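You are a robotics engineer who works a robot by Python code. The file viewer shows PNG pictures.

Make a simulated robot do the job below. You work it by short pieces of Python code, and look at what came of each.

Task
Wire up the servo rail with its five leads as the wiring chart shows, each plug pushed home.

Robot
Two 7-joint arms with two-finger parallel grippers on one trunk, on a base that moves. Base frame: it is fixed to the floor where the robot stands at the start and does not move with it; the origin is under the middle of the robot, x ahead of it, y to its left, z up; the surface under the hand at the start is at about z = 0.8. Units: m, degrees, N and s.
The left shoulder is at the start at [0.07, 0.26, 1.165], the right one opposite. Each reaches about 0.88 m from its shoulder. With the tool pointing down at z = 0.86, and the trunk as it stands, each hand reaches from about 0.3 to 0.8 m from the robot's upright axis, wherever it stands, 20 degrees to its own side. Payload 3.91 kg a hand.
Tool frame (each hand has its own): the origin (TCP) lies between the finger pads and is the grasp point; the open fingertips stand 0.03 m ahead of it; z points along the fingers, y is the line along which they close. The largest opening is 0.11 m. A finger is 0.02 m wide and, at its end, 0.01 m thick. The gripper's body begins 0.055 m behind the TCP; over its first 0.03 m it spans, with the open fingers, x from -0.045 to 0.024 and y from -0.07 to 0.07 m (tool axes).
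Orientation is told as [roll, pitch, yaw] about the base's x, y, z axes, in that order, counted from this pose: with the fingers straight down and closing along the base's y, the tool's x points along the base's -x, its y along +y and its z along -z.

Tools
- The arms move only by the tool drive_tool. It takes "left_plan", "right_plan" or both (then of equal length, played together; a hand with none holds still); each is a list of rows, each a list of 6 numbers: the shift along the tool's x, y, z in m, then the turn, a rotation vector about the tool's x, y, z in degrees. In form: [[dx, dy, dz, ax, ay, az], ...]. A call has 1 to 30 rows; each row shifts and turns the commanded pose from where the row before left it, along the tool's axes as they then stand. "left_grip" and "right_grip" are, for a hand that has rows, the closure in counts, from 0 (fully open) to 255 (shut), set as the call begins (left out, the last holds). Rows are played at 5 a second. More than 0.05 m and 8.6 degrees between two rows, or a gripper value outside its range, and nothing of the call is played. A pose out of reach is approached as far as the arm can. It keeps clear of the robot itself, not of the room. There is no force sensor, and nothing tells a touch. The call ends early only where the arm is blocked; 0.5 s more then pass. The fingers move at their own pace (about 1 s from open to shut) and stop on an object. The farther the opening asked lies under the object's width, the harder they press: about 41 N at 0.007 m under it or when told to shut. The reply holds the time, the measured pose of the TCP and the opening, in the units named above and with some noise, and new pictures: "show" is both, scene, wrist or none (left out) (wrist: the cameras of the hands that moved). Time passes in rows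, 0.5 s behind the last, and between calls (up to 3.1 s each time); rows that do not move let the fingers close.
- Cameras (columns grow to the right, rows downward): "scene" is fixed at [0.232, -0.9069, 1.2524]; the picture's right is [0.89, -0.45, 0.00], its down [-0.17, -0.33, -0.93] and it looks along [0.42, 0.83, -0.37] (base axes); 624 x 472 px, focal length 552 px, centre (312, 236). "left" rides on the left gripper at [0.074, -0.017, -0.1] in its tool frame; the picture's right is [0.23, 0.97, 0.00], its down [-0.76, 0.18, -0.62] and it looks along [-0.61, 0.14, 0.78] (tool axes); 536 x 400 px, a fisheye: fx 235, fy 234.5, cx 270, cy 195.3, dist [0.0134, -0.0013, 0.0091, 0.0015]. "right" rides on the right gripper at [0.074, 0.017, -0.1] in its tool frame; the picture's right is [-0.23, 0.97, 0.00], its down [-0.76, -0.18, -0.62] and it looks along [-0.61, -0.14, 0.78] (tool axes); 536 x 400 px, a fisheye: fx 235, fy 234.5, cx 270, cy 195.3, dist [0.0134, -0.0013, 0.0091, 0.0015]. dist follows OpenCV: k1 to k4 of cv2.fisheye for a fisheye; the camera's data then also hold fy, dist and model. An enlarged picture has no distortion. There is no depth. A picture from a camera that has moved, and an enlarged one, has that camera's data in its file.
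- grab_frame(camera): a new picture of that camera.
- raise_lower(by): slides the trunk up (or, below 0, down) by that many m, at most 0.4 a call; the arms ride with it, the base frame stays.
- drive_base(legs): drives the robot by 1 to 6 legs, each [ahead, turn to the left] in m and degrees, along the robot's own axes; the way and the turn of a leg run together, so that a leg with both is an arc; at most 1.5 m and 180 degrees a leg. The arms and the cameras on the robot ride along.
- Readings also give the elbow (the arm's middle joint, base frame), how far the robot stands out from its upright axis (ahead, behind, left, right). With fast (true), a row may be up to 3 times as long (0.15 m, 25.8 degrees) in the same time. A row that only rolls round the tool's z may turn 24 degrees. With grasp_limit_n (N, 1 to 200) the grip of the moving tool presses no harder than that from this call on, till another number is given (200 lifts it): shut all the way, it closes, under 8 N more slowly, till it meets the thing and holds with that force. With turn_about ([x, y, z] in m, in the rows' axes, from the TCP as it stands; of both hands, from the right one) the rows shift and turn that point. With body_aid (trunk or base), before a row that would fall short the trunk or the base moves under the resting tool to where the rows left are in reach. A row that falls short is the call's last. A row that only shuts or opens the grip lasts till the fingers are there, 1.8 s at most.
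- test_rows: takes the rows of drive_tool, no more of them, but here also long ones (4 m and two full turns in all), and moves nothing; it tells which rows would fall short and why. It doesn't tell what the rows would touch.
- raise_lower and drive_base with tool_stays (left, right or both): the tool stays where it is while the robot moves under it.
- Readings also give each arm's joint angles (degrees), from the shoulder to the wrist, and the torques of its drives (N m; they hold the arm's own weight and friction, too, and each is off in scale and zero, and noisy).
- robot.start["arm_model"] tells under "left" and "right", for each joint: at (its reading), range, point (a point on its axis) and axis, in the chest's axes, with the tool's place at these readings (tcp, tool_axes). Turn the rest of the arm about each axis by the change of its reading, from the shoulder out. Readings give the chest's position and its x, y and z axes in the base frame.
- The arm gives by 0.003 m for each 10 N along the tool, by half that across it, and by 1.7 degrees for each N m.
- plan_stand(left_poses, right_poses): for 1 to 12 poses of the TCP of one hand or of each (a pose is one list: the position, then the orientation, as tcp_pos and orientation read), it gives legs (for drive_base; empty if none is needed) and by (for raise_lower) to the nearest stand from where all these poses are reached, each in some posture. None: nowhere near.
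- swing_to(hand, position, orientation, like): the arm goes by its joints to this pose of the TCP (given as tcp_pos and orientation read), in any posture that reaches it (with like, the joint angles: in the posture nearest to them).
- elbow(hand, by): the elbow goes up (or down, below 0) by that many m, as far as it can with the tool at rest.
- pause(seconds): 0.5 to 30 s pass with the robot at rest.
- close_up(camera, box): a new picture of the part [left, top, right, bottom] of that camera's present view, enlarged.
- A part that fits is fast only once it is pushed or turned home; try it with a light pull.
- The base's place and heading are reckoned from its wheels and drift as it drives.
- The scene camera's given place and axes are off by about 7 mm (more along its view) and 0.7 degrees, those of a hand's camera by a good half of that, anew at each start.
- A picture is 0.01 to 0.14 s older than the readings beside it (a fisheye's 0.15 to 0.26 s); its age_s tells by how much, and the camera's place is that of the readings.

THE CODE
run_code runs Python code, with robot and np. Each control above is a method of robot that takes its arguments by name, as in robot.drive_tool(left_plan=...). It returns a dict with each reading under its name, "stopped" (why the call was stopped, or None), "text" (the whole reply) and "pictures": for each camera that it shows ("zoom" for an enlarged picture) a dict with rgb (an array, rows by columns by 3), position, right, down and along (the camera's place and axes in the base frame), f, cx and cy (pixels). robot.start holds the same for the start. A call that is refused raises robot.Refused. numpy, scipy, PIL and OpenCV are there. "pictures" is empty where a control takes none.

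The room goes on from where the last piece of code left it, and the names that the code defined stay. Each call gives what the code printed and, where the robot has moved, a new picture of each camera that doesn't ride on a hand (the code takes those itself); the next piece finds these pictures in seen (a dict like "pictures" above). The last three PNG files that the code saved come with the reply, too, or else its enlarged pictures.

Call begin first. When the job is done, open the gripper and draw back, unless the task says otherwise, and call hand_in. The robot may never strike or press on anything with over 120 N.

Request:
begin()

```text
The code runs in /workdir/runs/start0.
clock: 0.0
left_tcp_pos: [0.3678, 0.1191, 1.1187]
left_orientation: [0.0, 0.2, 0.0]
left_gripper_width: 0.1099
left_joint angles: [124.3, 20.8, -83.4, 127.7, -83.6, 36.6, -159.1]
left_joint torques: [19.06, 1.68, 4.62, -4.03, -0.23, -0.16, 0.01]
left_elbow: [0.3737, 0.366, 1.3713]
right_tcp_pos: [0.5117, -0.3084, 1.0967]
right_orientation: [0.0, 0.0, 0.0]
right_gripper_width: 0.11
right_joint angles: [130.1, 36.7, -116.5, 101.0, -83.6, 30.5, 148.5]
right_joint torques: [19.41, -5.92, 4.75, -2.43, 0.02, -0.22, -0.05]
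right_elbow: [0.3249, -0.4664, 1.3616]
trunk travel left (down, up): [-0.675, 0.265]
robot x, y, heading: [0.0009, 0.0017, -0.0]
stands out: [0.564, 0.284, 0.432, 0.544]
chest position: [0.0009, 0.0008, 1.1642]
chest axes: [[1.0, 0.0, -0.0002], [0.0, 1.0, 0.0001], [0.0002, -0.0001, 1.0]]
at 0 s; pictures: scene
```

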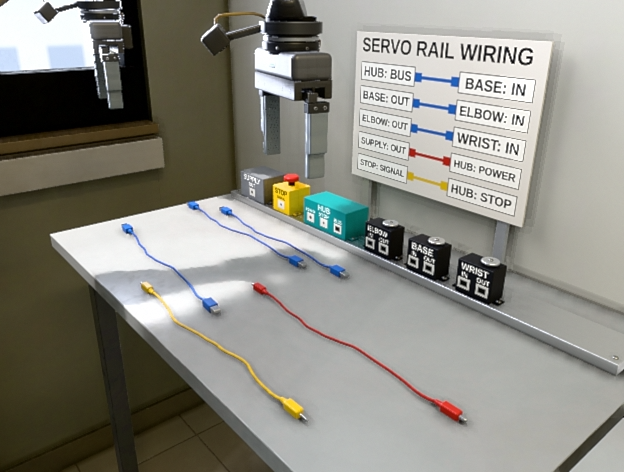

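```python
import cv2, json
from PIL import Image
print(robot.start.keys())
print(robot.start['arm_model'])
def save(p,name):
    Image.fromarray(p['rgb']).save(name)
a=robot.close_up(camera='scene',box=[340,20,570,240]); save(a['pictures']['zoom'],'a.png')
a=robot.close_up(camera='scene',box=[230,150,390,270]); save(a['pictures']['zoom'],'b.png')
a=robot.close_up(camera='scene',box=[355,200,515,320]); save(a['pictures']['zoom'],'c.png')
print({k:v for k,v in a['pictures']['zoom'].items() if k!='rgb'}, a['pictures']['zoom']['rgb'].shape)
print(a['text'])
```

```text
dict_keys(['stopped', 'text', 'clock', 'left_tcp_pos', 'left_orientation', 'left_gripper_width', 'left_joint angles', 'left_joint torques', 'left_elbow', 'right_tcp_pos', 'right_orientation', 'right_gripper_width', 'right_joint angles', 'right_joint torques', 'right_elbow', 'trunk travel left (down, up)', 'robot x, y, heading', 'stands out', 'chest position', 'chest axes', 'pictures', 'arm_model'])
{'left': {'at': [124.26, 20.8, -83.39, 127.67, -83.65, 36.64, -159.08], 'range': [[-66.0, 170.0], [-23.0, 147.0], [-147.0, 147.0], [2.0, 144.0], [-84.0, 84.0], [-115.0, 115.0], [-172.0, 172.0]], 'point': [[0.0698, 0.1879, 0.0001], [0.0698, 0.2602, 0.0001], [0.1575, 0.3006, 0.0598], [0.3692, 0.3658, 0.2084], [0.3245, 0.136, 0.2062], [0.3677, 0.1196, 0.1439], [0.3677, 0.1196, 0.0889]], 'axis': [[0.0, -1.0, 0.0001], [-0.5631, 0.0001, 0.8264], [-0.7725, -0.3552, -0.5264], [0.5931, -0.1076, -0.7979], [-0.7501, 0.2863, -0.5962], [0.3564, 0.9343, 0.0002], [0.0006, -0.0005, 1.0]], 'slides': [False, False, False, False, False, False, False], 'tcp': [0.3676, 0.1197, -0.0461], 'tool_axes': [[-1.0, -0.0008, 0.0006], [-0.0008, 1.0, 0.0005], [-0.0006, 0.0005, -1.0]]}, 'right': {'at': [130.08, 36.75, -116.51, 101.0, -83.65, 30.46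, 148.49], 'range': [[-66.0, 170.0], [-23.0, 147.0], [-147.0, 147.0], [2.0, 144.0], [-84.0, 84.0], [-115.0, 115.0], [-172.0, 172.0]], 'point': [[0.0698, -0.1877, 0.0001], [0.0698, -0.2601, 0.0001], [0.1394, -0.328, 0.0587], [0.3234, -0.4642, 0.1955], [0.4778, -0.2884, 0.1891], [0.5114, -0.3089, 0.1223], [0.5114, -0.3089, 0.0673]], 'axis': [[0.0, -1.0, 0.0001], [0.644, -0.0001, -0.765], [0.613, -0.5983, 0.516], [-0.3719, 0.3577, 0.8566], [0.7347, -0.4505, 0.5072], [0.5227, 0.8525, 0.0001], [0.0003, 0.0, -1.0]], 'slides': [False, False, False, False, False, False, False], 'tcp': [0.5114, -0.3089, -0.0677], 'tool_axes': [[-1.0, 0.0, -0.0003], [0.0, 1.0, 0.0], [0.0003, 0.0, -1.0]]}}
{'position': array([ 0.232 , -0.9069,  1.2524]), 'right': array([ 0.8921, -0.4517,  0.    ]), 'down': array([-0.169 , -0.3337, -0.9274]), 'along': array([ 0.419 ,  0.8274, -0.3741]), 'f': 2151.9, 'cx': -167.7, 'cy': 142.4, 'age_s': 0.039} (472, 624, 3)
3.90 times; it has an f, cx and cy of its own
at 0 s; pictures: a.png, b.png, c.png
```

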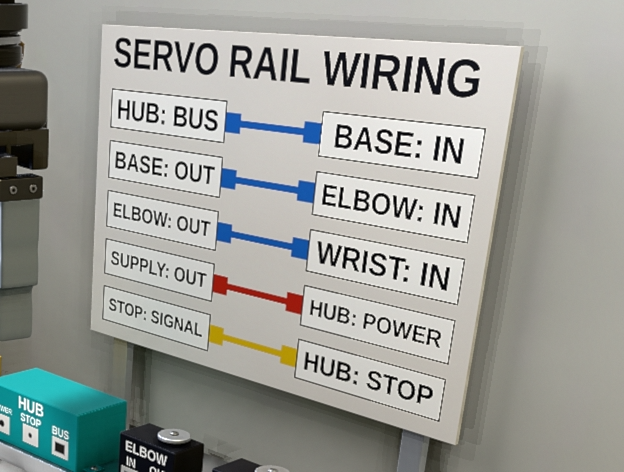

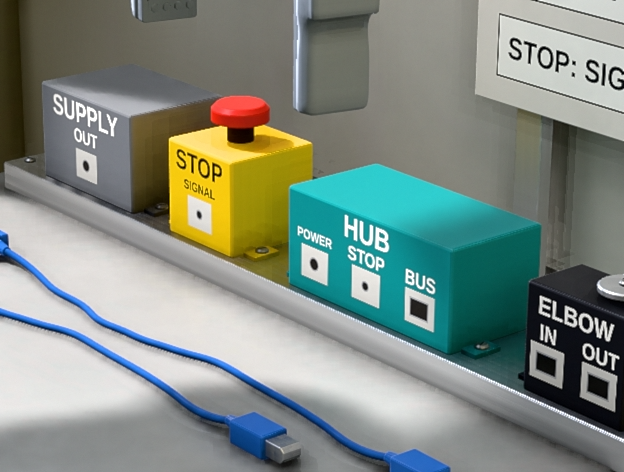

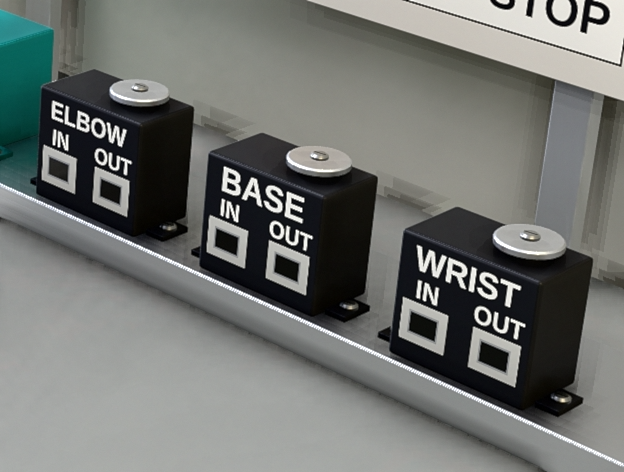

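```python
a=robot.grab_frame(camera='left'); save(a['pictures']['left'],'a.png');print({k:v for k,v in a['pictures']['left'].items() if k!='rgb'})
a=robot.grab_frame(camera='right'); save(a['pictures']['right'],'b.png');print({k:v for k,v in a['pictures']['right'].items() if k!='rgb'})
print(a.keys())
```

```text
{'position': array([0.296 , 0.1008, 1.2184]), 'right': array([-0.2289,  0.9735,  0.0021]), 'down': array([0.762 , 0.1779, 0.6227]), 'along': array([ 0.6058,  0.1441, -0.7824]), 'f': 235.0, 'cx': 270.0, 'cy': 195.3, 'fy': 234.5, 'dist': array([ 0.0134, -0.0013,  0.0091,  0.0015]), 'model': 'fisheye', 'age_s': 0.238}
{'position': array([ 0.4373, -0.2913,  1.1968]), 'right': array([2.277e-01, 9.737e-01, 7.000e-04]), 'down': array([ 0.763 , -0.1789,  0.6212]), 'along': array([ 0.605 , -0.1409, -0.7836]), 'f': 235.0, 'cx': 270.0, 'cy': 195.3, 'fy': 234.5, 'dist': array([ 0.0134, -0.0013,  0.0091,  0.0015]), 'model': 'fisheye', 'age_s': 0.182}
dict_keys(['stopped', 'text', 'taken', 'pictures'])
at 0 s; pictures: a.png, b.png
```

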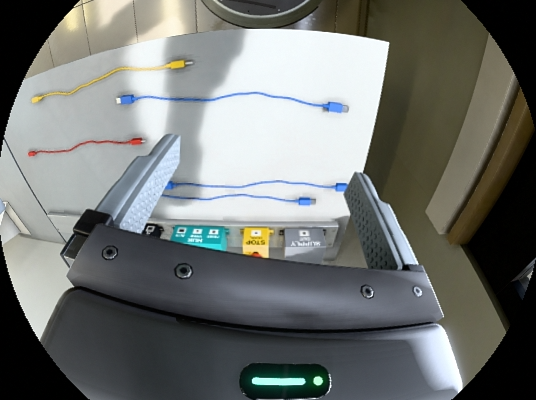

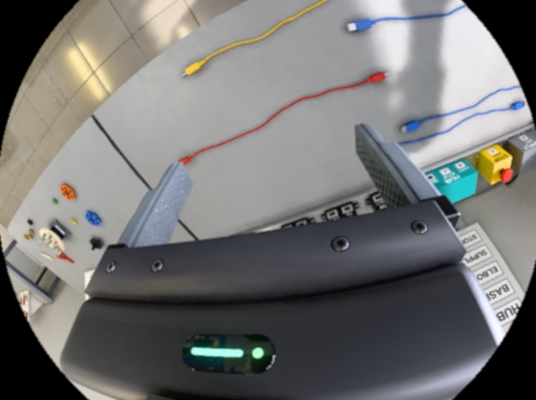

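```python
from scipy.spatial.transform import Rotation as Rot
def ray(p,u,v):
    if p.get('model')=='fisheye':
        K=np.array([[p['f'],0,p['cx']],[0,p['fy'],p['cy']],[0,0,1.]])
        x=cv2.fisheye.undistortPoints(np.array([[[u,v]]],float),K,np.array(p['dist']).reshape(4,1))[0,0]
    else:
        x=[(u-p['cx'])/p['f'],(v-p['cy'])/p.get('fy',p['f'])]
    d=x[0]*np.array(p['right'])+x[1]*np.array(p['down'])+np.array(p['along'])
    return np.array(p['position'],float),d/np.linalg.norm(d)
def proj(p,X):
    d=np.array(X,float)-p['position']
    c=np.array([d@p['right'],d@p['down'],d@p['along']])
    if p.get('model')=='fisheye':
        r=np.hypot(c[0],c[1]); th=np.arctan2(r,c[2]); k=p['dist']
        td=th*(1+k[0]*th**2+k[1]*th**4+k[2]*th**6+k[3]*th**8)
        return np.array([p['cx']+p['f']*td*c[0]/r,p['cy']+p['fy']*td*c[1]/r])
    return np.array([p['cx']+p['f']*c[0]/c[2],p['cy']+p.get('fy',p['f'])*c[1]/c[2]])
def onplane(p,u,v,val,ax=2):
    o,d=ray(p,u,v); return o+d*(val-o[ax])/d[ax]
def tri(rs):
    A=np.zeros((3,3));b=np.zeros(3)
    for o,d in rs:
        M=np.eye(3)-np.outer(d,d);A+=M;b+=M@o
    X=np.linalg.solve(A,b)
    return X,[float(np.linalg.norm((np.eye(3)-np.outer(d,d))@(X-o))) for o,d in rs]
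np.set_printoptions(precision=4,suppress=True)
def zoom(cam,box):
    return robot.close_up(camera=cam,box=[int(round(b)) for b in box])['pictures']['zoom']
def grab(cam): return robot.grab_frame(camera=cam)['pictures'][cam]
S0=robot.start['pictures']['scene']
L0=grab('left');R0=grab('right')
pts=dict(b1l=(128,229),b1r=(212,307),b2l=(193,206),b2r=(298,262),b3l=(227,211),b3r=(339,271),yl=(148,288),yr=(293,409),rl=(260,289),rr=(452,412))
for k,(u,v) in pts.items(): print(k,onplane(S0,u,v,0.805))
print(tri([ray(S0,128,229),ray(L0,335,106)]))
print(tri([ray(S0,212,307),ray(L0,127,100),ray(R0,362,24)]))
print(tri([ray(S0,293,409),ray(R0,195,67),ray(L0,38,99)]))
print(tri([ray(S0,260,289),ray(R0,377,77),ray(L0,137,141)]))
ims=[]
for k,(u,v) in pts.items():
    z=zoom('scene',[u-30,v-23,u+30,v+23]); ims.append(cv2.resize(z['rgb'],(312,236),interpolation=cv2.INTER_AREA))
ims+= [ims[0]*0]*2
Image.fromarray(np.vstack([np.hstack(ims[i*4:i*4+4]) for i in range(3)])).save('a.png')
```

```text
b1l [0.3847 0.306  0.805 ]
b1r [ 0.4456 -0.1214  0.805 ]
b2l [0.5579 0.3965 0.805 ]
b2r [ 0.6479 -0.0254  0.805 ]
b3l [0.6217 0.3219 0.805 ]
b3r [ 0.699  -0.0965  0.805 ]
yl [ 0.3657 -0.0051  0.805 ]
yr [ 0.4576 -0.4101  0.805 ]
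rl [ 0.5398 -0.0975  0.805 ]
rr [ 0.627  -0.5019  0.805 ]
(array([0.3779, 0.2356, 0.8313]), [0.0020532516663786904, 0.0020532516663787936])
(array([ 0.4399, -0.1444,  0.817 ]), [0.0010640214251241558, 0.0033930783289018154, 0.003493126584928208])
(array([ 0.4537, -0.4168,  0.8105]), [0.0010236473169026297, 0.0032035430705973714, 0.002509551066842675])
(array([ 0.5291, -0.1263,  0.8175]), [0.0029954672450115804, 0.0043663740858527955, 0.002681371971217007])
at 0 s; pictures: a.png
```

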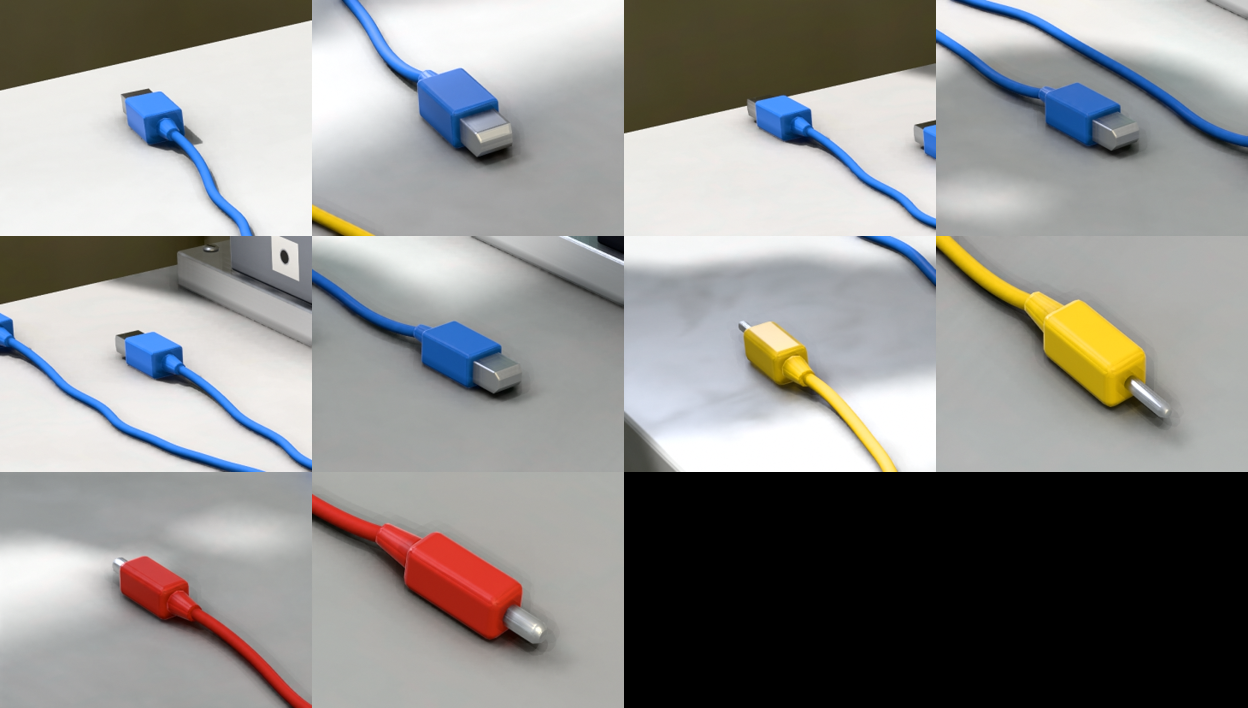

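```python
ZL=zoom('left',[130,190,350,290]); save(ZL,'a.png')
ZR=zoom('right',[270,120,536,250]); save(ZR,'b.png')
ZS1=zoom('scene',[230,150,390,270]);ZS2=zoom('scene',[355,200,515,320])
print({k:v for k,v in ZL.items() if k!='rgb'},ZL['rgb'].shape)
```

```text
{'position': array([0.296 , 0.1008, 1.2184]), 'right': array([-0.2289,  0.9735,  0.0021]), 'down': array([0.762 , 0.1779, 0.6227]), 'along': array([ 0.6058,  0.1441, -0.7824]), 'f': 491.0, 'cx': 352.1, 'cy': 154.7, 'age_s': 0.238} (536, 536, 3)
at 0 s; pictures: a.png, b.png
```

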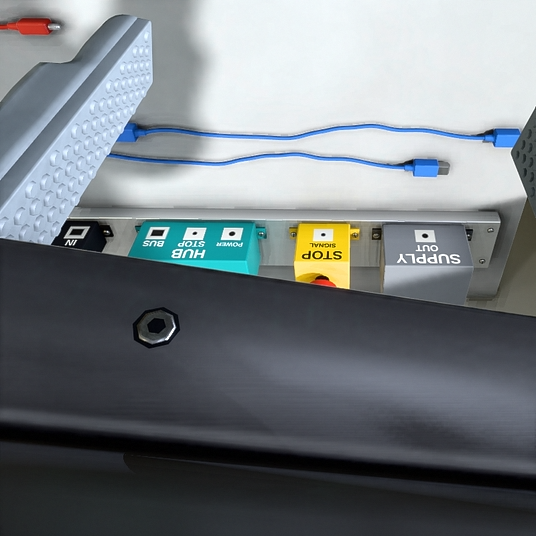

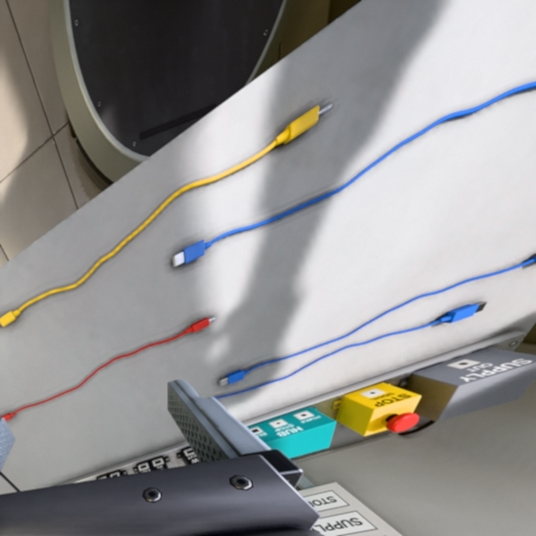

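```python
obs=dict(sup=[(ZS1,87,166),(ZL,425,236),(ZR,464,365)],stop=[(ZS1,199,214),(ZL,323,235),(ZR,375,393)],pw=[(ZS1,315,264),(ZL,232,234),(ZR,301,414)],hs=[(ZS1,365,286),(ZL,196,234),(ZR,279,423)],bus=[(ZS1,419,311),(ZL,157,233)],ein=[(ZS2,59,171),(ZL,76,231)])
for k,o in obs.items(): print(k,tri([ray(*a) for a in o]))
```

```text
sup (array([0.6703, 0.2697, 0.857 ]), [0.0038859010368465377, 0.0022405589435895864, 0.0037205676745677833])
stop (array([0.6951, 0.1616, 0.8555]), [0.0035702936025103146, 0.0019481110303435681, 0.002664995679542742])
pw (array([0.7194, 0.0631, 0.8508]), [0.005855939950301323, 0.002483306040960682, 0.006536465388517443])
hs (array([0.7294, 0.0256, 0.8508]), [0.0043190937275606415, 0.0018234359628115017, 0.003818044994695786])
bus (array([ 0.739 , -0.0149,  0.8514]), [0.0024820896850951315, 0.002482089685095174])
ein (array([ 0.7597, -0.1026,  0.8491]), [0.003205256154394711, 0.003205256154394804])
at 0 s; pictures: none, as the robot has not moved
```

```python
R00=np.diag([-1.,1,-1])
def ori2R(o): return Rot.from_euler('xyz',o,degrees=True).as_matrix()@R00
def R2ori(R): return Rot.from_matrix(R@R00.T).as_euler('xyz',degrees=True)
state=dict(robot.start)
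def upd(r):
    global state
    if 'left_tcp_pos' in r: state=r
    return r
def pose(h): return np.array(state[h+'_tcp_pos']),ori2R(state[h+'_orientation'])
def rows_between(p0,R0,p1,R1,step=0.03,astep=7.,n=None):
    rv=Rot.from_matrix(R0.T@R1).as_rotvec()
    if n is None: n=max(1,int(np.ceil(np.linalg.norm(p1-p0)/step)),int(np.ceil(np.degrees(np.linalg.norm(rv))/astep)))
    rows=[]
    for i in range(n):
        Ri=R0@Rot.from_rotvec(rv*i/n).as_matrix()
        rows.append([float(x) for x in list(Ri.T@(p1-p0)/n)+list(np.degrees(rv)/n)])
    return rows
def test(h,wps):
    p,R=pose(h);rows=[]
    for q,o in wps:
        q=np.array(q,float);R1=ori2R(o);rows+=rows_between(p,R,q,R1,n=1);p,R=q,R1
    return robot.test_rows(**{h+'_plan':rows})['text']
AM=robot.start['arm_model']
def fk(h,q):
    m=AM[h];R=np.eye(3);t=np.zeros(3);pts=[]
    for i in range(7):
        a=np.array(m['axis'][i]);a/=np.linalg.norm(a);c=np.array(m['point'][i])
        pts.append(R@c+t)
        Ri=Rot.from_rotvec(a*np.radians(q[i]-m['at'][i])).as_matrix()
        t=R@(c-Ri@c)+t;R=R@Ri
    return R@np.array(m['tcp'])+t,R@np.array(m['tool_axes']).T,pts
print(fk('left',AM['left']['at'])[:2])
for h in ['left','right']:
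  y=0.2 if h=='left' else -0.2
  print(h,test(h,[([0.55,y,0.95],[0,-25,13.5]),([0.5,y,0.85],[0,-25,100])]))
  print(h,test(h,[([0.55,y,0.95],[0,-25,13.5]),([0.5,y,0.85],[0,-25,-77])]))
```

```text
(array([ 0.3676,  0.1197, -0.0461]), array([[-1.    , -0.0008, -0.0006],
       [-0.0008,  1.    ,  0.0005],
       [ 0.0006,  0.0005, -1.    ]]))
left every row is in reach
left left hand would fall short: row 2 (row 2: joint 3, 7 at its end (1 is at the shoulder); short by 0.097 m and 80.0 degrees; another posture of the arm reaches the last pose; with body_aid the robot looks for a place from which the rows are in reach)
right every row is in reach
right right hand would fall short: row 2 (row 2: joint 5, 7 at its end (1 is at the shoulder); short by 0.097 m and 79.0 degrees; another posture of the arm reaches the last pose; with body_aid the robot looks for a place from which the rows are in reach)
at 0 s; pictures: scene
```

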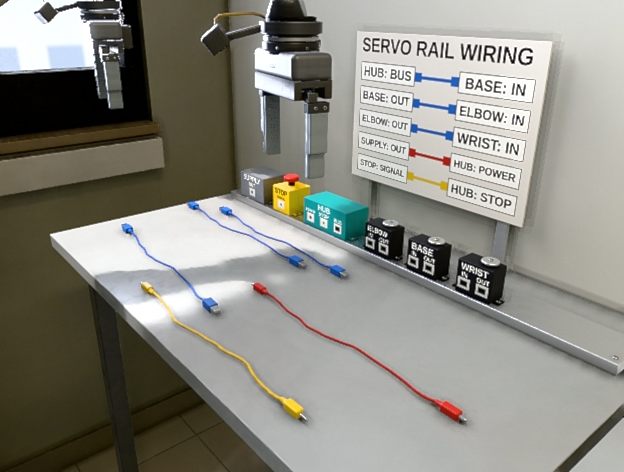

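```python
from scipy.optimize import least_squares
def rodr(a,th):
    K=np.array([[0,-a[2],a[1]],[a[2],0,-a[0]],[-a[1],a[0],0]]);return np.eye(3)+np.sin(th)*K+(1-np.cos(th))*K@K
AX={h:[np.array(a)/np.linalg.norm(a) for a in AM[h]['axis']] for h in AM}
def fkJ(h,q):
    m=AM[h];R=np.eye(3);t=np.zeros(3);pts=[];axs=[]
    for i in range(7):
        a=AX[h][i];c=np.array(m['point'][i])
        pts.append(R@c+t);axs.append(R@a)
        Ri=rodr(a,np.radians(q[i]-m['at'][i]))
        t=R@(c-Ri@c)+t;R=R@Ri
    p=R@np.array(m['tcp'])+t
    J=np.array([np.r_[np.cross(a,p-c),a] for a,c in zip(axs,pts)]).T
    return p,R@np.array(m['tool_axes']).T,J,pts
def ik(h,p,R,q0,chest=np.array([0,0,1.164]),it=60,center=0.0):
    lo,hi=np.array(AM[h]['range']).T;q=np.array(q0,float);mid=(lo+hi)/2
    for k in range(it):
        pp,RR,J,pts=fkJ(h,q)
        e=np.r_[p-chest-pp,0.3*Rot.from_matrix(R@RR.T).as_rotvec()];J=J*np.array([1,1,1,.3,.3,.3])[:,None]
        Ji=J.T@np.linalg.inv(J@J.T+1e-4*np.eye(6))
        g=-center*((q-mid)/((hi-lo)/2))**5*(k<it-10)
        dq=np.degrees(Ji@e)+(np.eye(7)-Ji@J)@g
        dq*=min(1,20/(np.abs(dq).max()+1e-9))
        q=np.clip(q+dq,lo,hi)
    return q,np.linalg.norm(e),np.minimum(q-lo,hi-q).min(),pts[3]+chest
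rng=np.random.default_rng(0)
for h in ['left','right']:
  y=0.1 if h=='left' else -0.2
  lo,hi=np.array(AM[h]['range']).T
  for p,o in [([0.7,y,0.87],[0,-25,13.5]),([0.5,y,0.84],[0,-25,100]),([0.5,y,0.84],[0,-25,-77])]:
    print(h,p,o);sol=[]
    for k in range(14):
        q,e,mg,el=ik(h,np.array(p),ori2R(o),rng.uniform(lo,hi),center=15)
        if e<2e-3 and not any(np.abs(q-s).max()<15 for s in sol): sol.append(q);print('   ',q.round(0),round(mg),el.round(2))
```

```text
left [0.7, 0.1, 0.87] [0, -25, 13.5]
    [ 55. -15. -30.  53.  80. -89. -35.] 4 [0.38 0.15 0.98]
left [0.5, 0.1, 0.84] [0, -25, 100]
left [0.5, 0.1, 0.84] [0, -25, -77]
    [ 82.  31. -95. 108. -58.  -8.  85.] 26 [0.41 0.43 1.11]
right [0.7, -0.2, 0.87] [0, -25, 13.5]
    [ 84.  25. -88.  71. -66. -18. 118.] 18 [ 0.42 -0.39  1.13]
    [ 44.  -4. -11.  77.  42. -98. -43.] 17 [ 0.35 -0.23  0.92]
    [ 42.  -5.  -4.  80.  18. -98. -24.] 17 [ 0.35 -0.23  0.91]
right [0.5, -0.2, 0.84] [0, -25, 100]
    [106. -18. 138. 101.  70.   6.  94.] 5 [ 0.43 -0.16  1.24]
    [ 85.  42. -98. 102. -60.  10.  50.] 24 [ 0.37 -0.49  1.13]
right [0.5, -0.2, 0.84] [0, -25, -77]
    [ 103.    5. -130.  102.  -74.    1. -100.] 10 [ 0.44 -0.27  1.23]
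at 0 s; pictures: none, as the robot has not moved
```

```python
CMD={h:pose(h) for h in ['left','right']}
def play(h,rows,grip=None,**kw):
    r=None
    for i in range(0,len(rows),30):
        a={h+'_plan':rows[i:i+30]}
        if grip is not None: a[h+'_grip']=int(grip)
        r=upd(robot.drive_tool(**a,**kw))
        if r['stopped']: print('STOPPED',r['stopped']);break
    return r
def go(h,p,o=None,step=0.03,astep=7.,grip=None,n=None,**kw):
    p0,R0=pose(h);R1=R0 if o is None else (ori2R(o) if np.ndim(o)==1 else o)
    r=play(h,rows_between(p0,R0,np.array(p,float),R1,step,astep,n),grip,**kw)
    return r
def show(h):
    print(h,np.array(state[h+'_tcp_pos']),state[h+'_orientation'],'w',state[h+'_gripper_width'],'q',state[h+'_joint angles'],'t',state['clock'])
r=go('left',[0.55,0.16,0.97],[0,-25,13.5]);show('left');print(r['text'])
a=grab('left');save(a,'a.png')
```

```text
left [0.552  0.1628 0.9706] [0.1, -25.0, 13.6] w 0.1099 q [117.3, 15.8, -120.4, 113.6, -67.4, -8.2, -162.0] t 2.1
clock: 2.1
left_tcp_pos: [0.552, 0.1628, 0.9706]
left_orientation: [0.1, -25.0, 13.6]
left_gripper_width: 0.1099
left_joint angles: [117.3, 15.8, -120.4, 113.6, -67.4, -8.2, -162.0]
left_joint torques: [22.7, 1.37, 4.73, -2.66, -0.51, -0.73, 0.04]
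left_elbow: [0.4049, 0.3372, 1.3224]
right_tcp_pos: [0.5121, -0.3085, 1.0964]
right_orientation: [0.0, 0.0, 0.0]
right_gripper_width: 0.11
right_joint angles: [130.0, 36.8, -116.5, 101.0, -83.6, 30.4, 148.5]
right_joint torques: [18.96, -6.38, 4.73, -2.68, 0.02, -0.12, -0.08]
right_elbow: [0.3249, -0.4664, 1.3616]
left joints allow a turn about the tool's z of: [10.0, -330.0]
trunk travel left (down, up): [-0.675, 0.265]
robot x, y, heading: [0.0009, 0.0017, -0.0]
stands out: [0.587, 0.284, 0.408, 0.544]
chest position: [0.0011, 0.0008, 1.1645]
chest axes: [[1.0, 0.0, -0.0004], [0.0, 1.0, 0.0001], [0.0004, -0.0001, 1.0]]
at 2 s; pictures: scene, a.png
```

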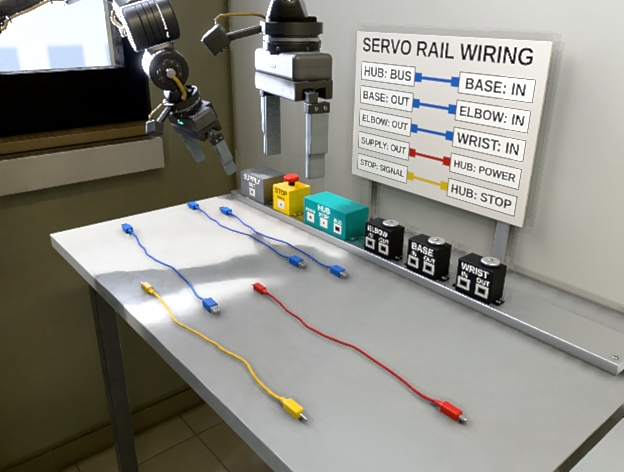

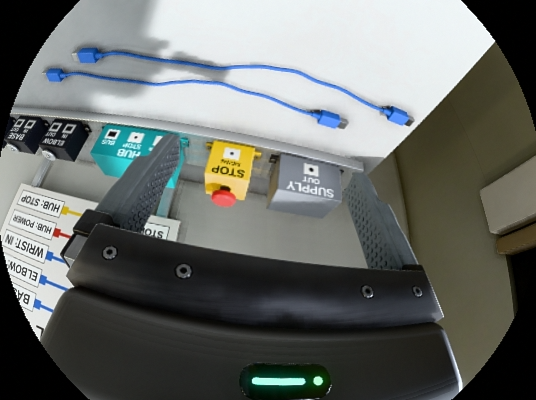

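```python
P=[]
for i in range(6):
    upd(robot.pause(seconds=0.5));P.append(state['left_tcp_pos']+state['left_orientation']+state['chest position']+state['robot x, y, heading'])
print(np.array(P))
z=zoom('left',[90,105,180,170]);save(z,'a.png')
z=zoom('left',[300,85,420,145]);save(z,'b.png')
z=zoom('left',[200,130,350,215]);save(z,'c.png')
print({k:v for k,v in z.items() if k!='rgb'})
```

```text
[[  0.5517   0.1626   0.9706   0.1    -25.1     13.5      0.0011   0.0008
    1.1645   0.0009   0.0017  -0.    ]
 [  0.5516   0.1626   0.9706   0.1    -25.1     13.5      0.001    0.0008
    1.1645   0.0009   0.0017  -0.    ]
 [  0.5515   0.1627   0.9707   0.1    -25.1     13.5      0.001    0.0008
    1.1645   0.0009   0.0017  -0.    ]
 [  0.5515   0.1627   0.9707   0.1    -25.1     13.5      0.0009   0.0008
    1.1645   0.0009   0.0017  -0.    ]
 [  0.5515   0.1626   0.9707   0.1    -25.1     13.5      0.0009   0.0008
    1.1645   0.0009   0.0017  -0.    ]
 [  0.5515   0.1626   0.9707   0.1    -25.1     13.5      0.0009   0.0008
    1.1645   0.0009   0.0017  -0.    ]]
{'position': array([0.4486, 0.1181, 1.0288]), 'right': array([-0.4286,  0.8987, -0.0934]), 'down': array([0.3725, 0.2699, 0.8879]), 'along': array([ 0.8232,  0.3457, -0.4504]), 'f': 790.9, 'cx': 248.7, 'cy': 350.7, 'age_s': 0.254}
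at 5 s; pictures: scene, a.png, b.png, c.png
```

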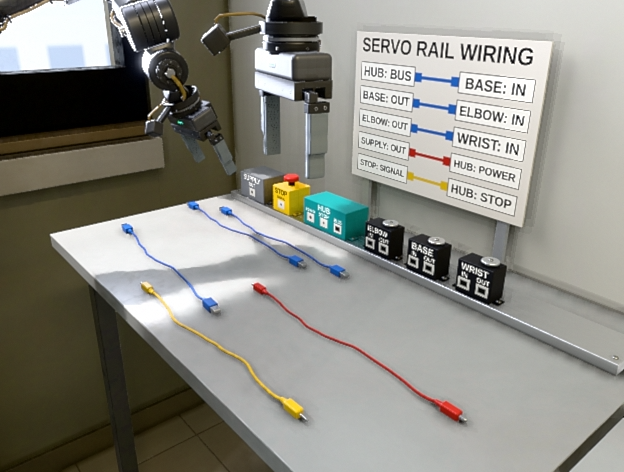

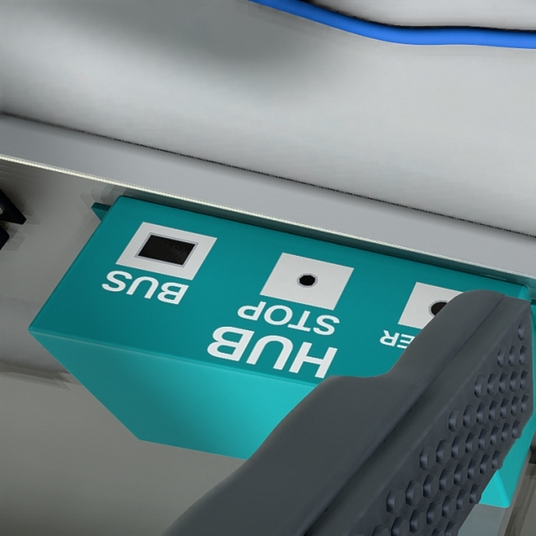

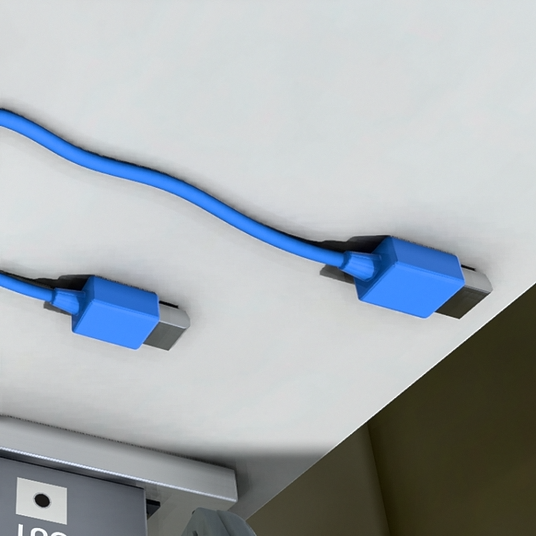

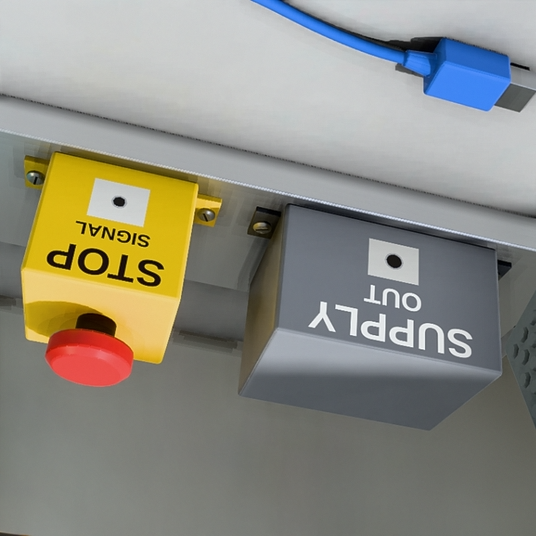

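```python
YAW=13.5
def railax(yaw):
    c,s=np.cos(np.radians(yaw)),np.sin(np.radians(yaw));return np.array([c,s,0]),np.array([-s,c,0]),np.array([0,0,1.])
N,Lf,UP=railax(YAW)
SK=dict(sup=np.array([0.6703,0.2697,0.855]),stop=np.array([0.6951,0.1616,0.854]),pw=np.array([0.7194,0.0631,0.851]),hs=np.array([0.7294,0.0256,0.851]),bus=np.array([0.739,-0.0149,0.851]),ein=np.array([0.7597,-0.1026,0.849]))
def onface(p,u,v,X0,n=None):
    n=N if n is None else n
    o,d=ray(p,u,v);return o+d*((X0-o)@n)/(d@n)
X0=onface(ZS2,59,171,SK['ein'])
for k,(u,v) in dict(eout=(111,190),bin=(227,242),bout=(287,267),win=(423,325),wout=(494,357)).items():
    SK[k]=onface(ZS2,u,v,SK['ein'])
print(SK)
def projN(p,X):
    d=np.asarray(X,float)-p['position']
    c0,c1,c2=d@p['right'],d@p['down'],d@p['along']
    if p.get('model')=='fisheye':
        r=np.hypot(c0,c1)+1e-12; th=np.arctan2(r,c2); k=p['dist']
        td=th*(1+k[0]*th**2+k[1]*th**4+k[2]*th**6+k[3]*th**8)
        return np.stack([p['cx']+p['f']*td*c0/r,p['cy']+p['fy']*td*c1/r],-1)
    return np.stack([p['cx']+p['f']*c0/c2,p['cy']+p.get('fy',p['f'])*c1/c2],-1)
def rectify(p,X0,ex,ey,half=(0.025,0.025),res=0.0002):
    a=np.arange(-round(half[0]/res),round(half[0]/res)+1)*res;b=np.arange(-round(half[1]/res),round(half[1]/res)+1)*res
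    G=X0+a[None,:,None]*ex+b[:,None,None]*ey
    uv=projN(p,G).astype(np.float32)
    return cv2.remap(p['rgb'],uv[...,0],uv[...,1],cv2.INTER_LINEAR)
def zoom_at(cam,full,X,rad):
    uv=proj(full,X);r=max(full['f']*rad/np.linalg.norm(X-full['position']),20)
    H,W=full['rgb'].shape[:2]
    if not(0<uv[0]<W and 0<uv[1]<H): return None
    return zoom(cam,[max(0,uv[0]-r),max(0,uv[1]-r),min(W,uv[0]+r),min(H,uv[1]+r)])
def tile(ims,n):
    ims=list(ims)
    while len(ims)%n: ims.append(ims[0]*0)
    return np.vstack([np.hstack(ims[i:i+n]) for i in range(0,len(ims),n)])
def sv(a,name): Image.fromarray(np.ascontiguousarray(a)).save(name)
S=grab('scene');ZSK={}
ims=[]
for k,X in SK.items():
    z=zoom_at('scene',S,X,0.05);ZSK[k]=z;ims.append(rectify(z,X,-Lf,-UP))
F=grab('left')
for k in ['sup','stop','hs','bus','ein']:
    z=zoom_at('left',F,SK[k],0.04);ims.append(rectify(z,SK[k],-Lf,-UP))
sv(tile(ims,4),'a.png')
print(ZSK['sup']['f'],z['f'])
```

```text
{'sup': array([0.6703, 0.2697, 0.855 ]), 'stop': array([0.6951, 0.1616, 0.854 ]), 'pw': array([0.7194, 0.0631, 0.851 ]), 'hs': array([0.7294, 0.0256, 0.851 ]), 'bus': array([ 0.739 , -0.0149,  0.851 ]), 'ein': array([ 0.7597, -0.1026,  0.849 ]), 'eout': array([ 0.7681, -0.1377,  0.8538]), 'bin': array([ 0.7845, -0.206 ,  0.8515]), 'bout': array([ 0.7924, -0.2388,  0.8513]), 'win': array([ 0.8089, -0.3074,  0.8503]), 'wout': array([ 0.8168, -0.3405,  0.849 ])}
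6352.0 1057.9
at 5 s; pictures: a.png
```

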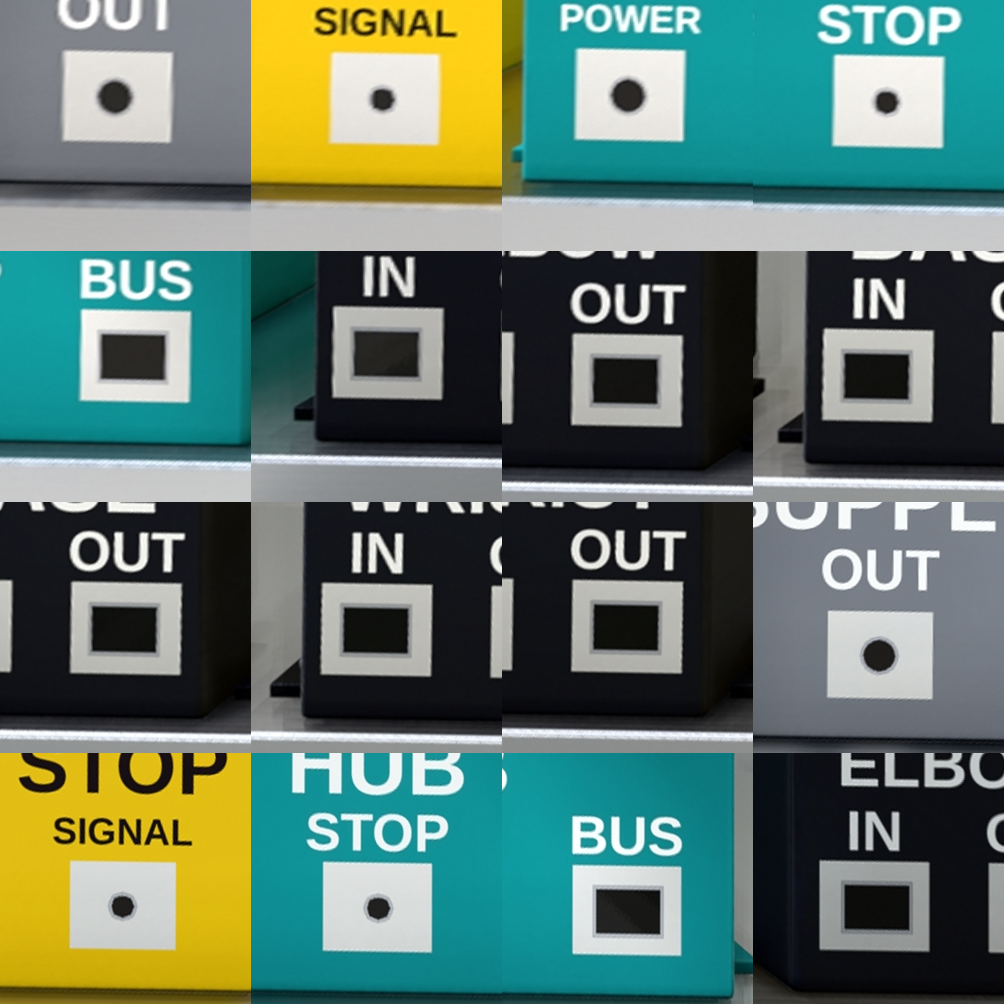

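```python
from scipy import ndimage as ndi
def detect(z,X,half=0.02,res=0.0001,dbg=False):
    im=rectify(z,X,-Lf,-UP,(half,half),res).astype(float)
    g=ndi.gaussian_filter(im.min(2),1.5)
    hi=np.percentile(g,92);lo=np.percentile(g[g<hi*0.75],55) if (g<hi*0.75).any() else 0
    m=ndi.binary_opening(ndi.binary_fill_holes(g>(hi+lo)/2),np.ones((41,41)))
    lab,n=ndi.label(m);best=None
    for i in range(1,n+1):
        ys,xs=np.nonzero(lab==i)
        w,hh=xs.std()*12**.5*res,ys.std()*12**.5*res
        if xs.min()==0 or ys.min()==0 or xs.max()==len(g)-1 or ys.max()==len(g)-1: continue
        fill=len(xs)*res*res/(w*hh)
        if abs(w-0.022)<0.0016 and abs(hh-0.018)<0.0014 and fill>0.985 and abs(w/hh-22/18)<0.05:
            c=(len(g)-1)/2
            best=(X-Lf*(xs.mean()-c)*res-UP*(ys.mean()-c)*res,w,hh)
    return best
def camR(p): return np.array([p['right'],p['down'],p['along']]).T
OBS=[];VIEW=[0]
def observe(cam,keys=None,maxd=0.4):
    F=grab(cam);out=[];VIEW[0]+=1
    for k in (keys or SK):
        X=SK[k]
        if cam!='scene':
            d=X-F['position']
            if np.linalg.norm(d)>maxd or d@F['along']/np.linalg.norm(d)<0.6: continue
        z=zoom_at(cam,F,X,0.035)
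        if z is None: continue
        b=detect(z,X)
        if b is None: continue
        Rc=camR(z);d=Rc.T@(b[0]-z['position'])
        OBS.append(dict(cam=cam,k=k,pos=np.array(z['position']),R=Rc,d=d/np.linalg.norm(d),view=VIEW[0],w=b[1],h=b[2],X=b[0]))
        out.append((k,round(b[1]*1e3,1),round(b[2]*1e3,1)))
    print(cam,out)
    return F
observe('scene');observe('left')
for p,o in [([0.60,0.22,0.92],[0,-25,13.5]),([0.62,0.13,0.93],[0,-10,35]),([0.63,0.06,0.91],[0,-30,13.5]),([0.6,0.03,0.99],[0,-5,15])]:
    go('left',p,o);upd(robot.pause(seconds=0.5));show('left');F=observe('left')
save(F,'a.png')
```

```text
scene [('sup', np.float64(21.7), np.float64(18.0)), ('stop', np.float64(21.8), np.float64(18.1)), ('pw', np.float64(21.8), np.float64(18.2)), ('hs', np.float64(22.0), np.float64(18.3)), ('bus', np.float64(21.9), np.float64(18.3)), ('ein', np.float64(21.9), np.float64(18.2)), ('eout', np.float64(21.9), np.float64(18.2)), ('bin', np.float64(22.0), np.float64(18.3)), ('bout', np.float64(22.0), np.float64(18.3)), ('win', np.float64(22.0), np.float64(18.3)), ('wout', np.float64(22.0), np.float64(18.3))]
left [('sup', np.float64(21.0), np.float64(17.3)), ('stop', np.float64(21.2), np.float64(17.5)), ('hs', np.float64(21.8), np.float64(17.8)), ('bus', np.float64(21.8), np.float64(17.8))]
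left [0.5996 0.2185 0.9197] [0.1, -25.0, 13.5] w 0.1099 q [118.6, 15.5, -140.7, 105.5, -46.6, -8.4, -172.3] t 7.0
left [('sup', np.float64(20.8), np.float64(17.1)), ('pw', np.float64(21.3), np.float64(17.5)), ('hs', np.float64(21.7), np.float64(17.7))]
left [0.619  0.1281 0.93  ] [-0.1, -10.1, 34.8] w 0.1099 q [112.2, 3.9, -130.6, 80.5, -58.3, 18.5, -159.3] t 8.8
left [('pw', np.float64(20.5), np.float64(17.1)), ('hs', np.float64(21.1), np.float64(17.3)), ('bus', np.float64(21.2), np.float64(17.4))]
left [0.6295 0.059  0.9094] [-0.3, -29.7, 13.7] w 0.1099 q [111.8, -5.8, -133.7, 87.5, -53.3, -5.1, -163.5] t 10.8
left [('sup', np.float64(20.7), np.float64(17.2)), ('stop', np.float64(20.9), np.float64(17.4)), ('pw', np.float64(21.1), np.float64(17.6)), ('hs', np.float64(21.5), np.float64(17.7)), ('ein', np.float64(21.8), np.float64(17.8)), ('eout', np.float64(21.9), np.float64(17.9))]
left [0.6011 0.0322 0.9908] [0.1, -5.0, 15.2] w 0.1099 q [118.6, -6.3, -129.6, 74.4, -56.0, 33.2, -172.7] t 12.8
left [('stop', np.float64(20.5), np.float64(17.2)), ('pw', np.float64(20.8), np.float64(17.3)), ('hs', np.float64(21.2), np.float64(17.5)), ('bus', np.float64(21.2), np.float64(17.5)), ('eout', np.float64(21.5), np.float64(17.6)), ('bin', np.float64(21.8), np.float64(17.7))]
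at 13 s; pictures: scene, a.png
```

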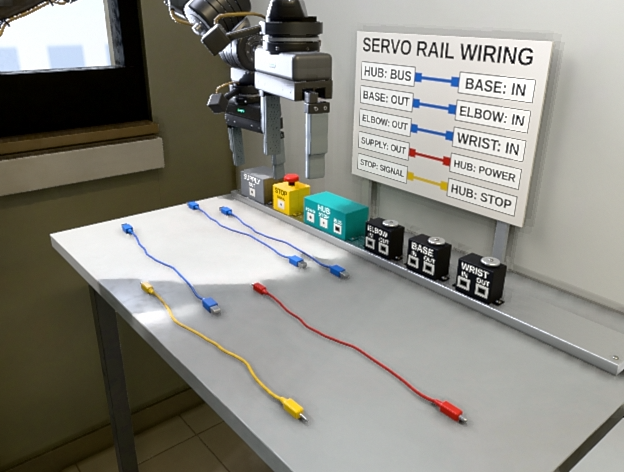

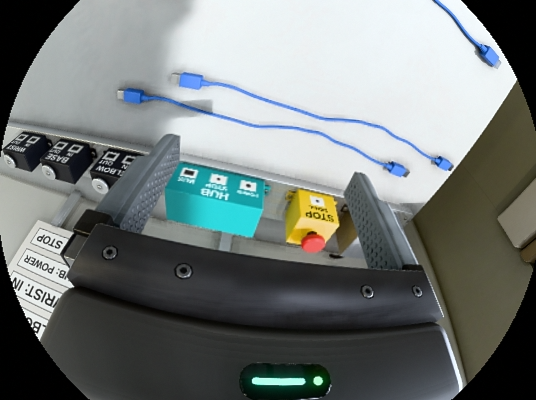

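```python
for p,o in [([0.60,0.08,0.95],[0,-15,60]),([0.58,0.12,0.96],[20,-20,40]),([0.58,0.16,0.96],[-20,-20,30]),([0.5,0.2,0.98],[0,-40,25])]:
    go('left',p,o);upd(robot.pause(seconds=0.5));show('left');F=observe('left')
go('left',[0.42,0.32,1.05],[0,-10,40]);show('left')
for p,o in [([0.66,-0.28,0.95],[0,-25,13.5]),([0.70,-0.2,0.91],[0,-25,13.5]),([0.68,-0.12,0.95],[0,-5,10]),([0.64,-0.05,0.95],[0,-15,55]),([0.66,-0.2,0.95],[-20,-20,-5]),([0.66,-0.25,0.96],[20,-20,35]),([0.62,-0.2,0.95],[0,-40,13.5])]:
    go('right',p,o);upd(robot.pause(seconds=0.5));show('right');F=observe('right')
save(F,'a.png')
```

```text
left [0.6009 0.0795 0.9504] [-0.1, -15.1, 59.8] w 0.1099 q [113.1, -6.1, -127.6, 75.7, -68.7, 21.8, -132.4] t 15.3
left [('pw', np.float64(20.6), np.float64(17.3)), ('hs', np.float64(21.1), np.float64(17.5)), ('bus', np.float64(21.1), np.float64(17.5))]
left [0.5781 0.1195 0.9594] [19.9, -20.1, 40.4] w 0.1099 q [115.0, -13.6, -138.2, 72.8, -75.7, 32.2, -153.3] t 17.0
left [('pw', np.float64(20.8), np.float64(17.3))]
left [0.5808 0.1609 0.9598] [-19.8, -20.3, 30.0] w 0.1099 q [118.7, 22.5, -128.7, 112.1, -45.9, -11.2, -158.2] t 19.4
left [('sup', np.float64(20.8), np.float64(17.3)), ('stop', np.float64(21.1), np.float64(17.5)), ('pw', np.float64(21.4), np.float64(17.7)), ('hs', np.float64(21.8), np.float64(17.8)), ('bus', np.float64(21.8), np.float64(17.9))]
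left [0.5004 0.1997 0.9808] [-0.2, -39.7, 25.0] w 0.1099 q [126.1, 4.3, -133.0, 132.1, -70.1, -19.7, -125.0] t 21.1
left [('sup', np.float64(21.3), np.float64(17.5)), ('stop', np.float64(21.5), np.float64(17.7)), ('pw', np.float64(21.6), np.float64(17.9)), ('hs', np.float64(22.0), np.float64(18.0))]
left [0.4199 0.3203 1.0508] [0.0, -10.0, 39.7] w 0.1099 q [142.1, 40.4, -130.6, 133.7, -68.2, 17.0, -146.8] t 22.9
right [ 0.6604 -0.28    0.9505] [0.1, -24.9, 13.2] w 0.11 q [109.6, 34.9, -120.3, 90.6, -52.4, -0.9, 133.2] t 25.5
right [('hs', np.float64(21.9), np.float64(18.1))]
right [ 0.699  -0.1993  0.9109] [-0.1, -25.0, 13.9] w 0.11 q [102.6, 22.1, -119.5, 78.5, -49.7, -1.4, 135.1] t 27.3
right [('hs', np.float64(21.7), np.float64(17.9)), ('bus', np.float64(21.7), np.float64(18.0))]
right [ 0.6811 -0.1199  0.9495] [-0.1, -5.0, 9.9] w 0.11 q [104.4, 0.2, -121.9, 50.1, -69.9, 27.8, 132.5] t 29.9
right [('pw', np.float64(21.3), np.float64(17.8)), ('ein', np.float64(21.9), np.float64(17.9))]
right [ 0.6398 -0.051   0.9504] [0.1, -15.1, 55.0] w 0.11 q [107.6, 6.6, -119.2, 74.5, -52.6, 19.7, 109.0] t 32.9
right [('pw', np.float64(21.2), np.float64(17.7)), ('bus', np.float64(21.6), np.float64(17.9)), ('ein', np.float64(21.7), np.float64(18.0))]
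right [ 0.6599 -0.2009  0.9492] [-20.0, -20.3, -4.9] w 0.11 q [107.7, 5.1, -124.0, 73.2, -77.4, 1.0, 164.1] t 35.8
right [('ein', np.float64(22.0), np.float64(18.1))]
right [ 0.6604 -0.2493  0.9614] [19.9, -19.8, 35.1] w 0.11 q [105.9, 31.3, -120.0, 69.5, -49.4, 37.7, 101.3] t 38.9
right [('ein', np.float64(21.7), np.float64(18.0))]
right [ 0.6193 -0.2003  0.9485] [0.2, -39.8, 13.4] w 0.11 q [105.8, 34.7, -115.6, 110.8, -49.2, -28.1, 146.6] t 41.2
right []
at 41 s; pictures: scene, a.png
```

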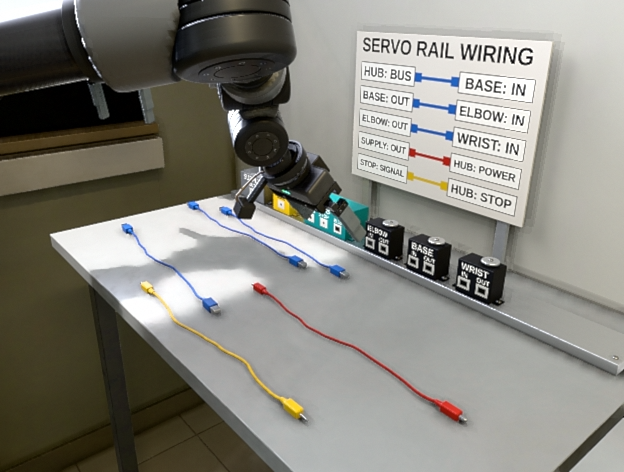

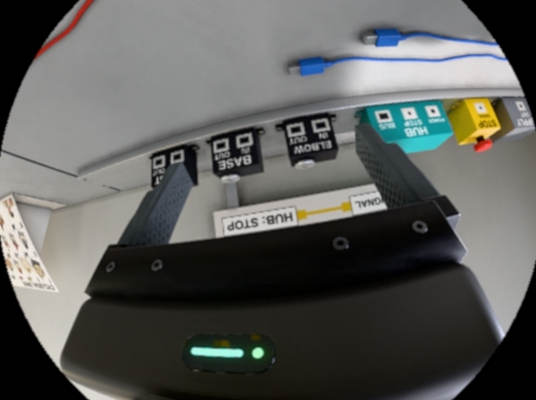

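```python
CAL={c:np.zeros(6) for c in ['left','right','scene']}
KEYS=list(SK)
def BA(verbose=True):
    global N,Lf,YAW,RAIL
    cams=['left','right','scene']
    def unpack(x):
        cal={c:x[6*i:6*i+6] for i,c in enumerate(cams)}
        yaw,dn,z=x[18:21];n,l,u=railax(yaw)
        return cal,{k:n*dn+l*x[21+i]+u*z for i,k in enumerate(KEYS)}
    def res(x,pr=True):
        cal,sk=unpack(x);r=[]
        Rs={c:Rot.from_rotvec(cal[c][3:]).as_matrix() for c in cams}
        for o in OBS:
            c=cal[o['cam']];pos=o['pos']+o['R']@c[:3];d=o['R']@Rs[o['cam']]@o['d']
            v=sk[o['k']]-pos;r+=list((v-d*(v@d))/0.0003)
        if pr:
            for c in cams: r+=list(cal[c][:3]/(0.008 if c=='scene' else 0.004))+list(cal[c][3:]/np.radians(0.7 if c=='scene' else 0.4))
        return np.array(r)
    x0=np.r_[np.concatenate([CAL[c] for c in cams]),YAW,SK['bus']@N,0.851,[SK[k]@Lf for k in KEYS]]
    s=least_squares(res,x0,x_scale=np.r_[np.ones(18)*.003,.3,np.ones(2+len(KEYS))*.003],loss='soft_l1')
    cal,sk=unpack(s.x);CAL.update(cal);SK.update(sk);YAW=s.x[18];N,Lf,_=railax(YAW)
    e=np.linalg.norm(res(s.x,False).reshape(-1,3),axis=1)*0.3
    cov=np.linalg.inv(s.jac.T@s.jac);sd=np.sqrt(np.diag(cov))
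    if verbose:
        for i,c in enumerate(cams):
            m=np.array([o['cam']==c for o in OBS]);print(c,CAL[c][:3]*1e3,np.degrees(CAL[c][3:]),'sd',sd[6*i:6*i+3]*1e3,'n',m.sum(),'rms mm',np.sqrt((e[m]**2).mean()),e[m].max())
        print('yaw',YAW,'dn,z',s.x[19:21],sd[18:21]);print({k:round(float(SK[k]@Lf),4) for k in KEYS})
    return e
e=BA()
def cor(p,cam):
    q=dict(p);R=camR(p);c=CAL[cam]
    q['position']=np.array(p['position'])+R@c[:3];R2=R@Rot.from_rotvec(c[3:]).as_matrix()
    q['right'],q['down'],q['along']=R2.T;q['raw']=p
    return q
F=grab('right');ims=[]
for k in ['pw','hs','bus','ein','eout','bin','bout','win']:
    z=zoom_at('right',cor(F,'right'),SK[k],0.035);ims.append(rectify(cor(z,'right'),SK[k],-Lf,-UP))
sv(tile(ims,4),'a.png')
```

```text
left [ 1.7082 -6.0369  5.0948] [-0.3629 -0.2977 -0.262 ] sd [0.5278 0.7403 0.3654] n 35 rms mm 0.6119684306138241 0.9305874203554729
right [2.6458 1.5699 4.8379] [-0.1212 -0.5697 -0.2682] sd [0.9017 1.0716 0.4391] n 10 rms mm 0.6321280962836234 0.9795182969123036
scene [0.2518 1.4002 8.5155] [-0.7879  0.4327 -0.1264] sd [5.3346 6.5845 5.1438] n 11 rms mm 0.13374485125399815 0.20845948539765233
yaw 12.681162356964577 dn,z [0.7269 0.8359] [0.0883 0.0004 0.0005]
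{'sup': 0.1198, 'stop': 0.005, 'pw': -0.0976, 'hs': -0.1396, 'bus': -0.1814, 'ein': -0.2725, 'eout': -0.3064, 'bin': -0.377, 'bout': -0.4113, 'win': -0.4821, 'wout': -0.5162}
at 41 s; pictures: a.png
```

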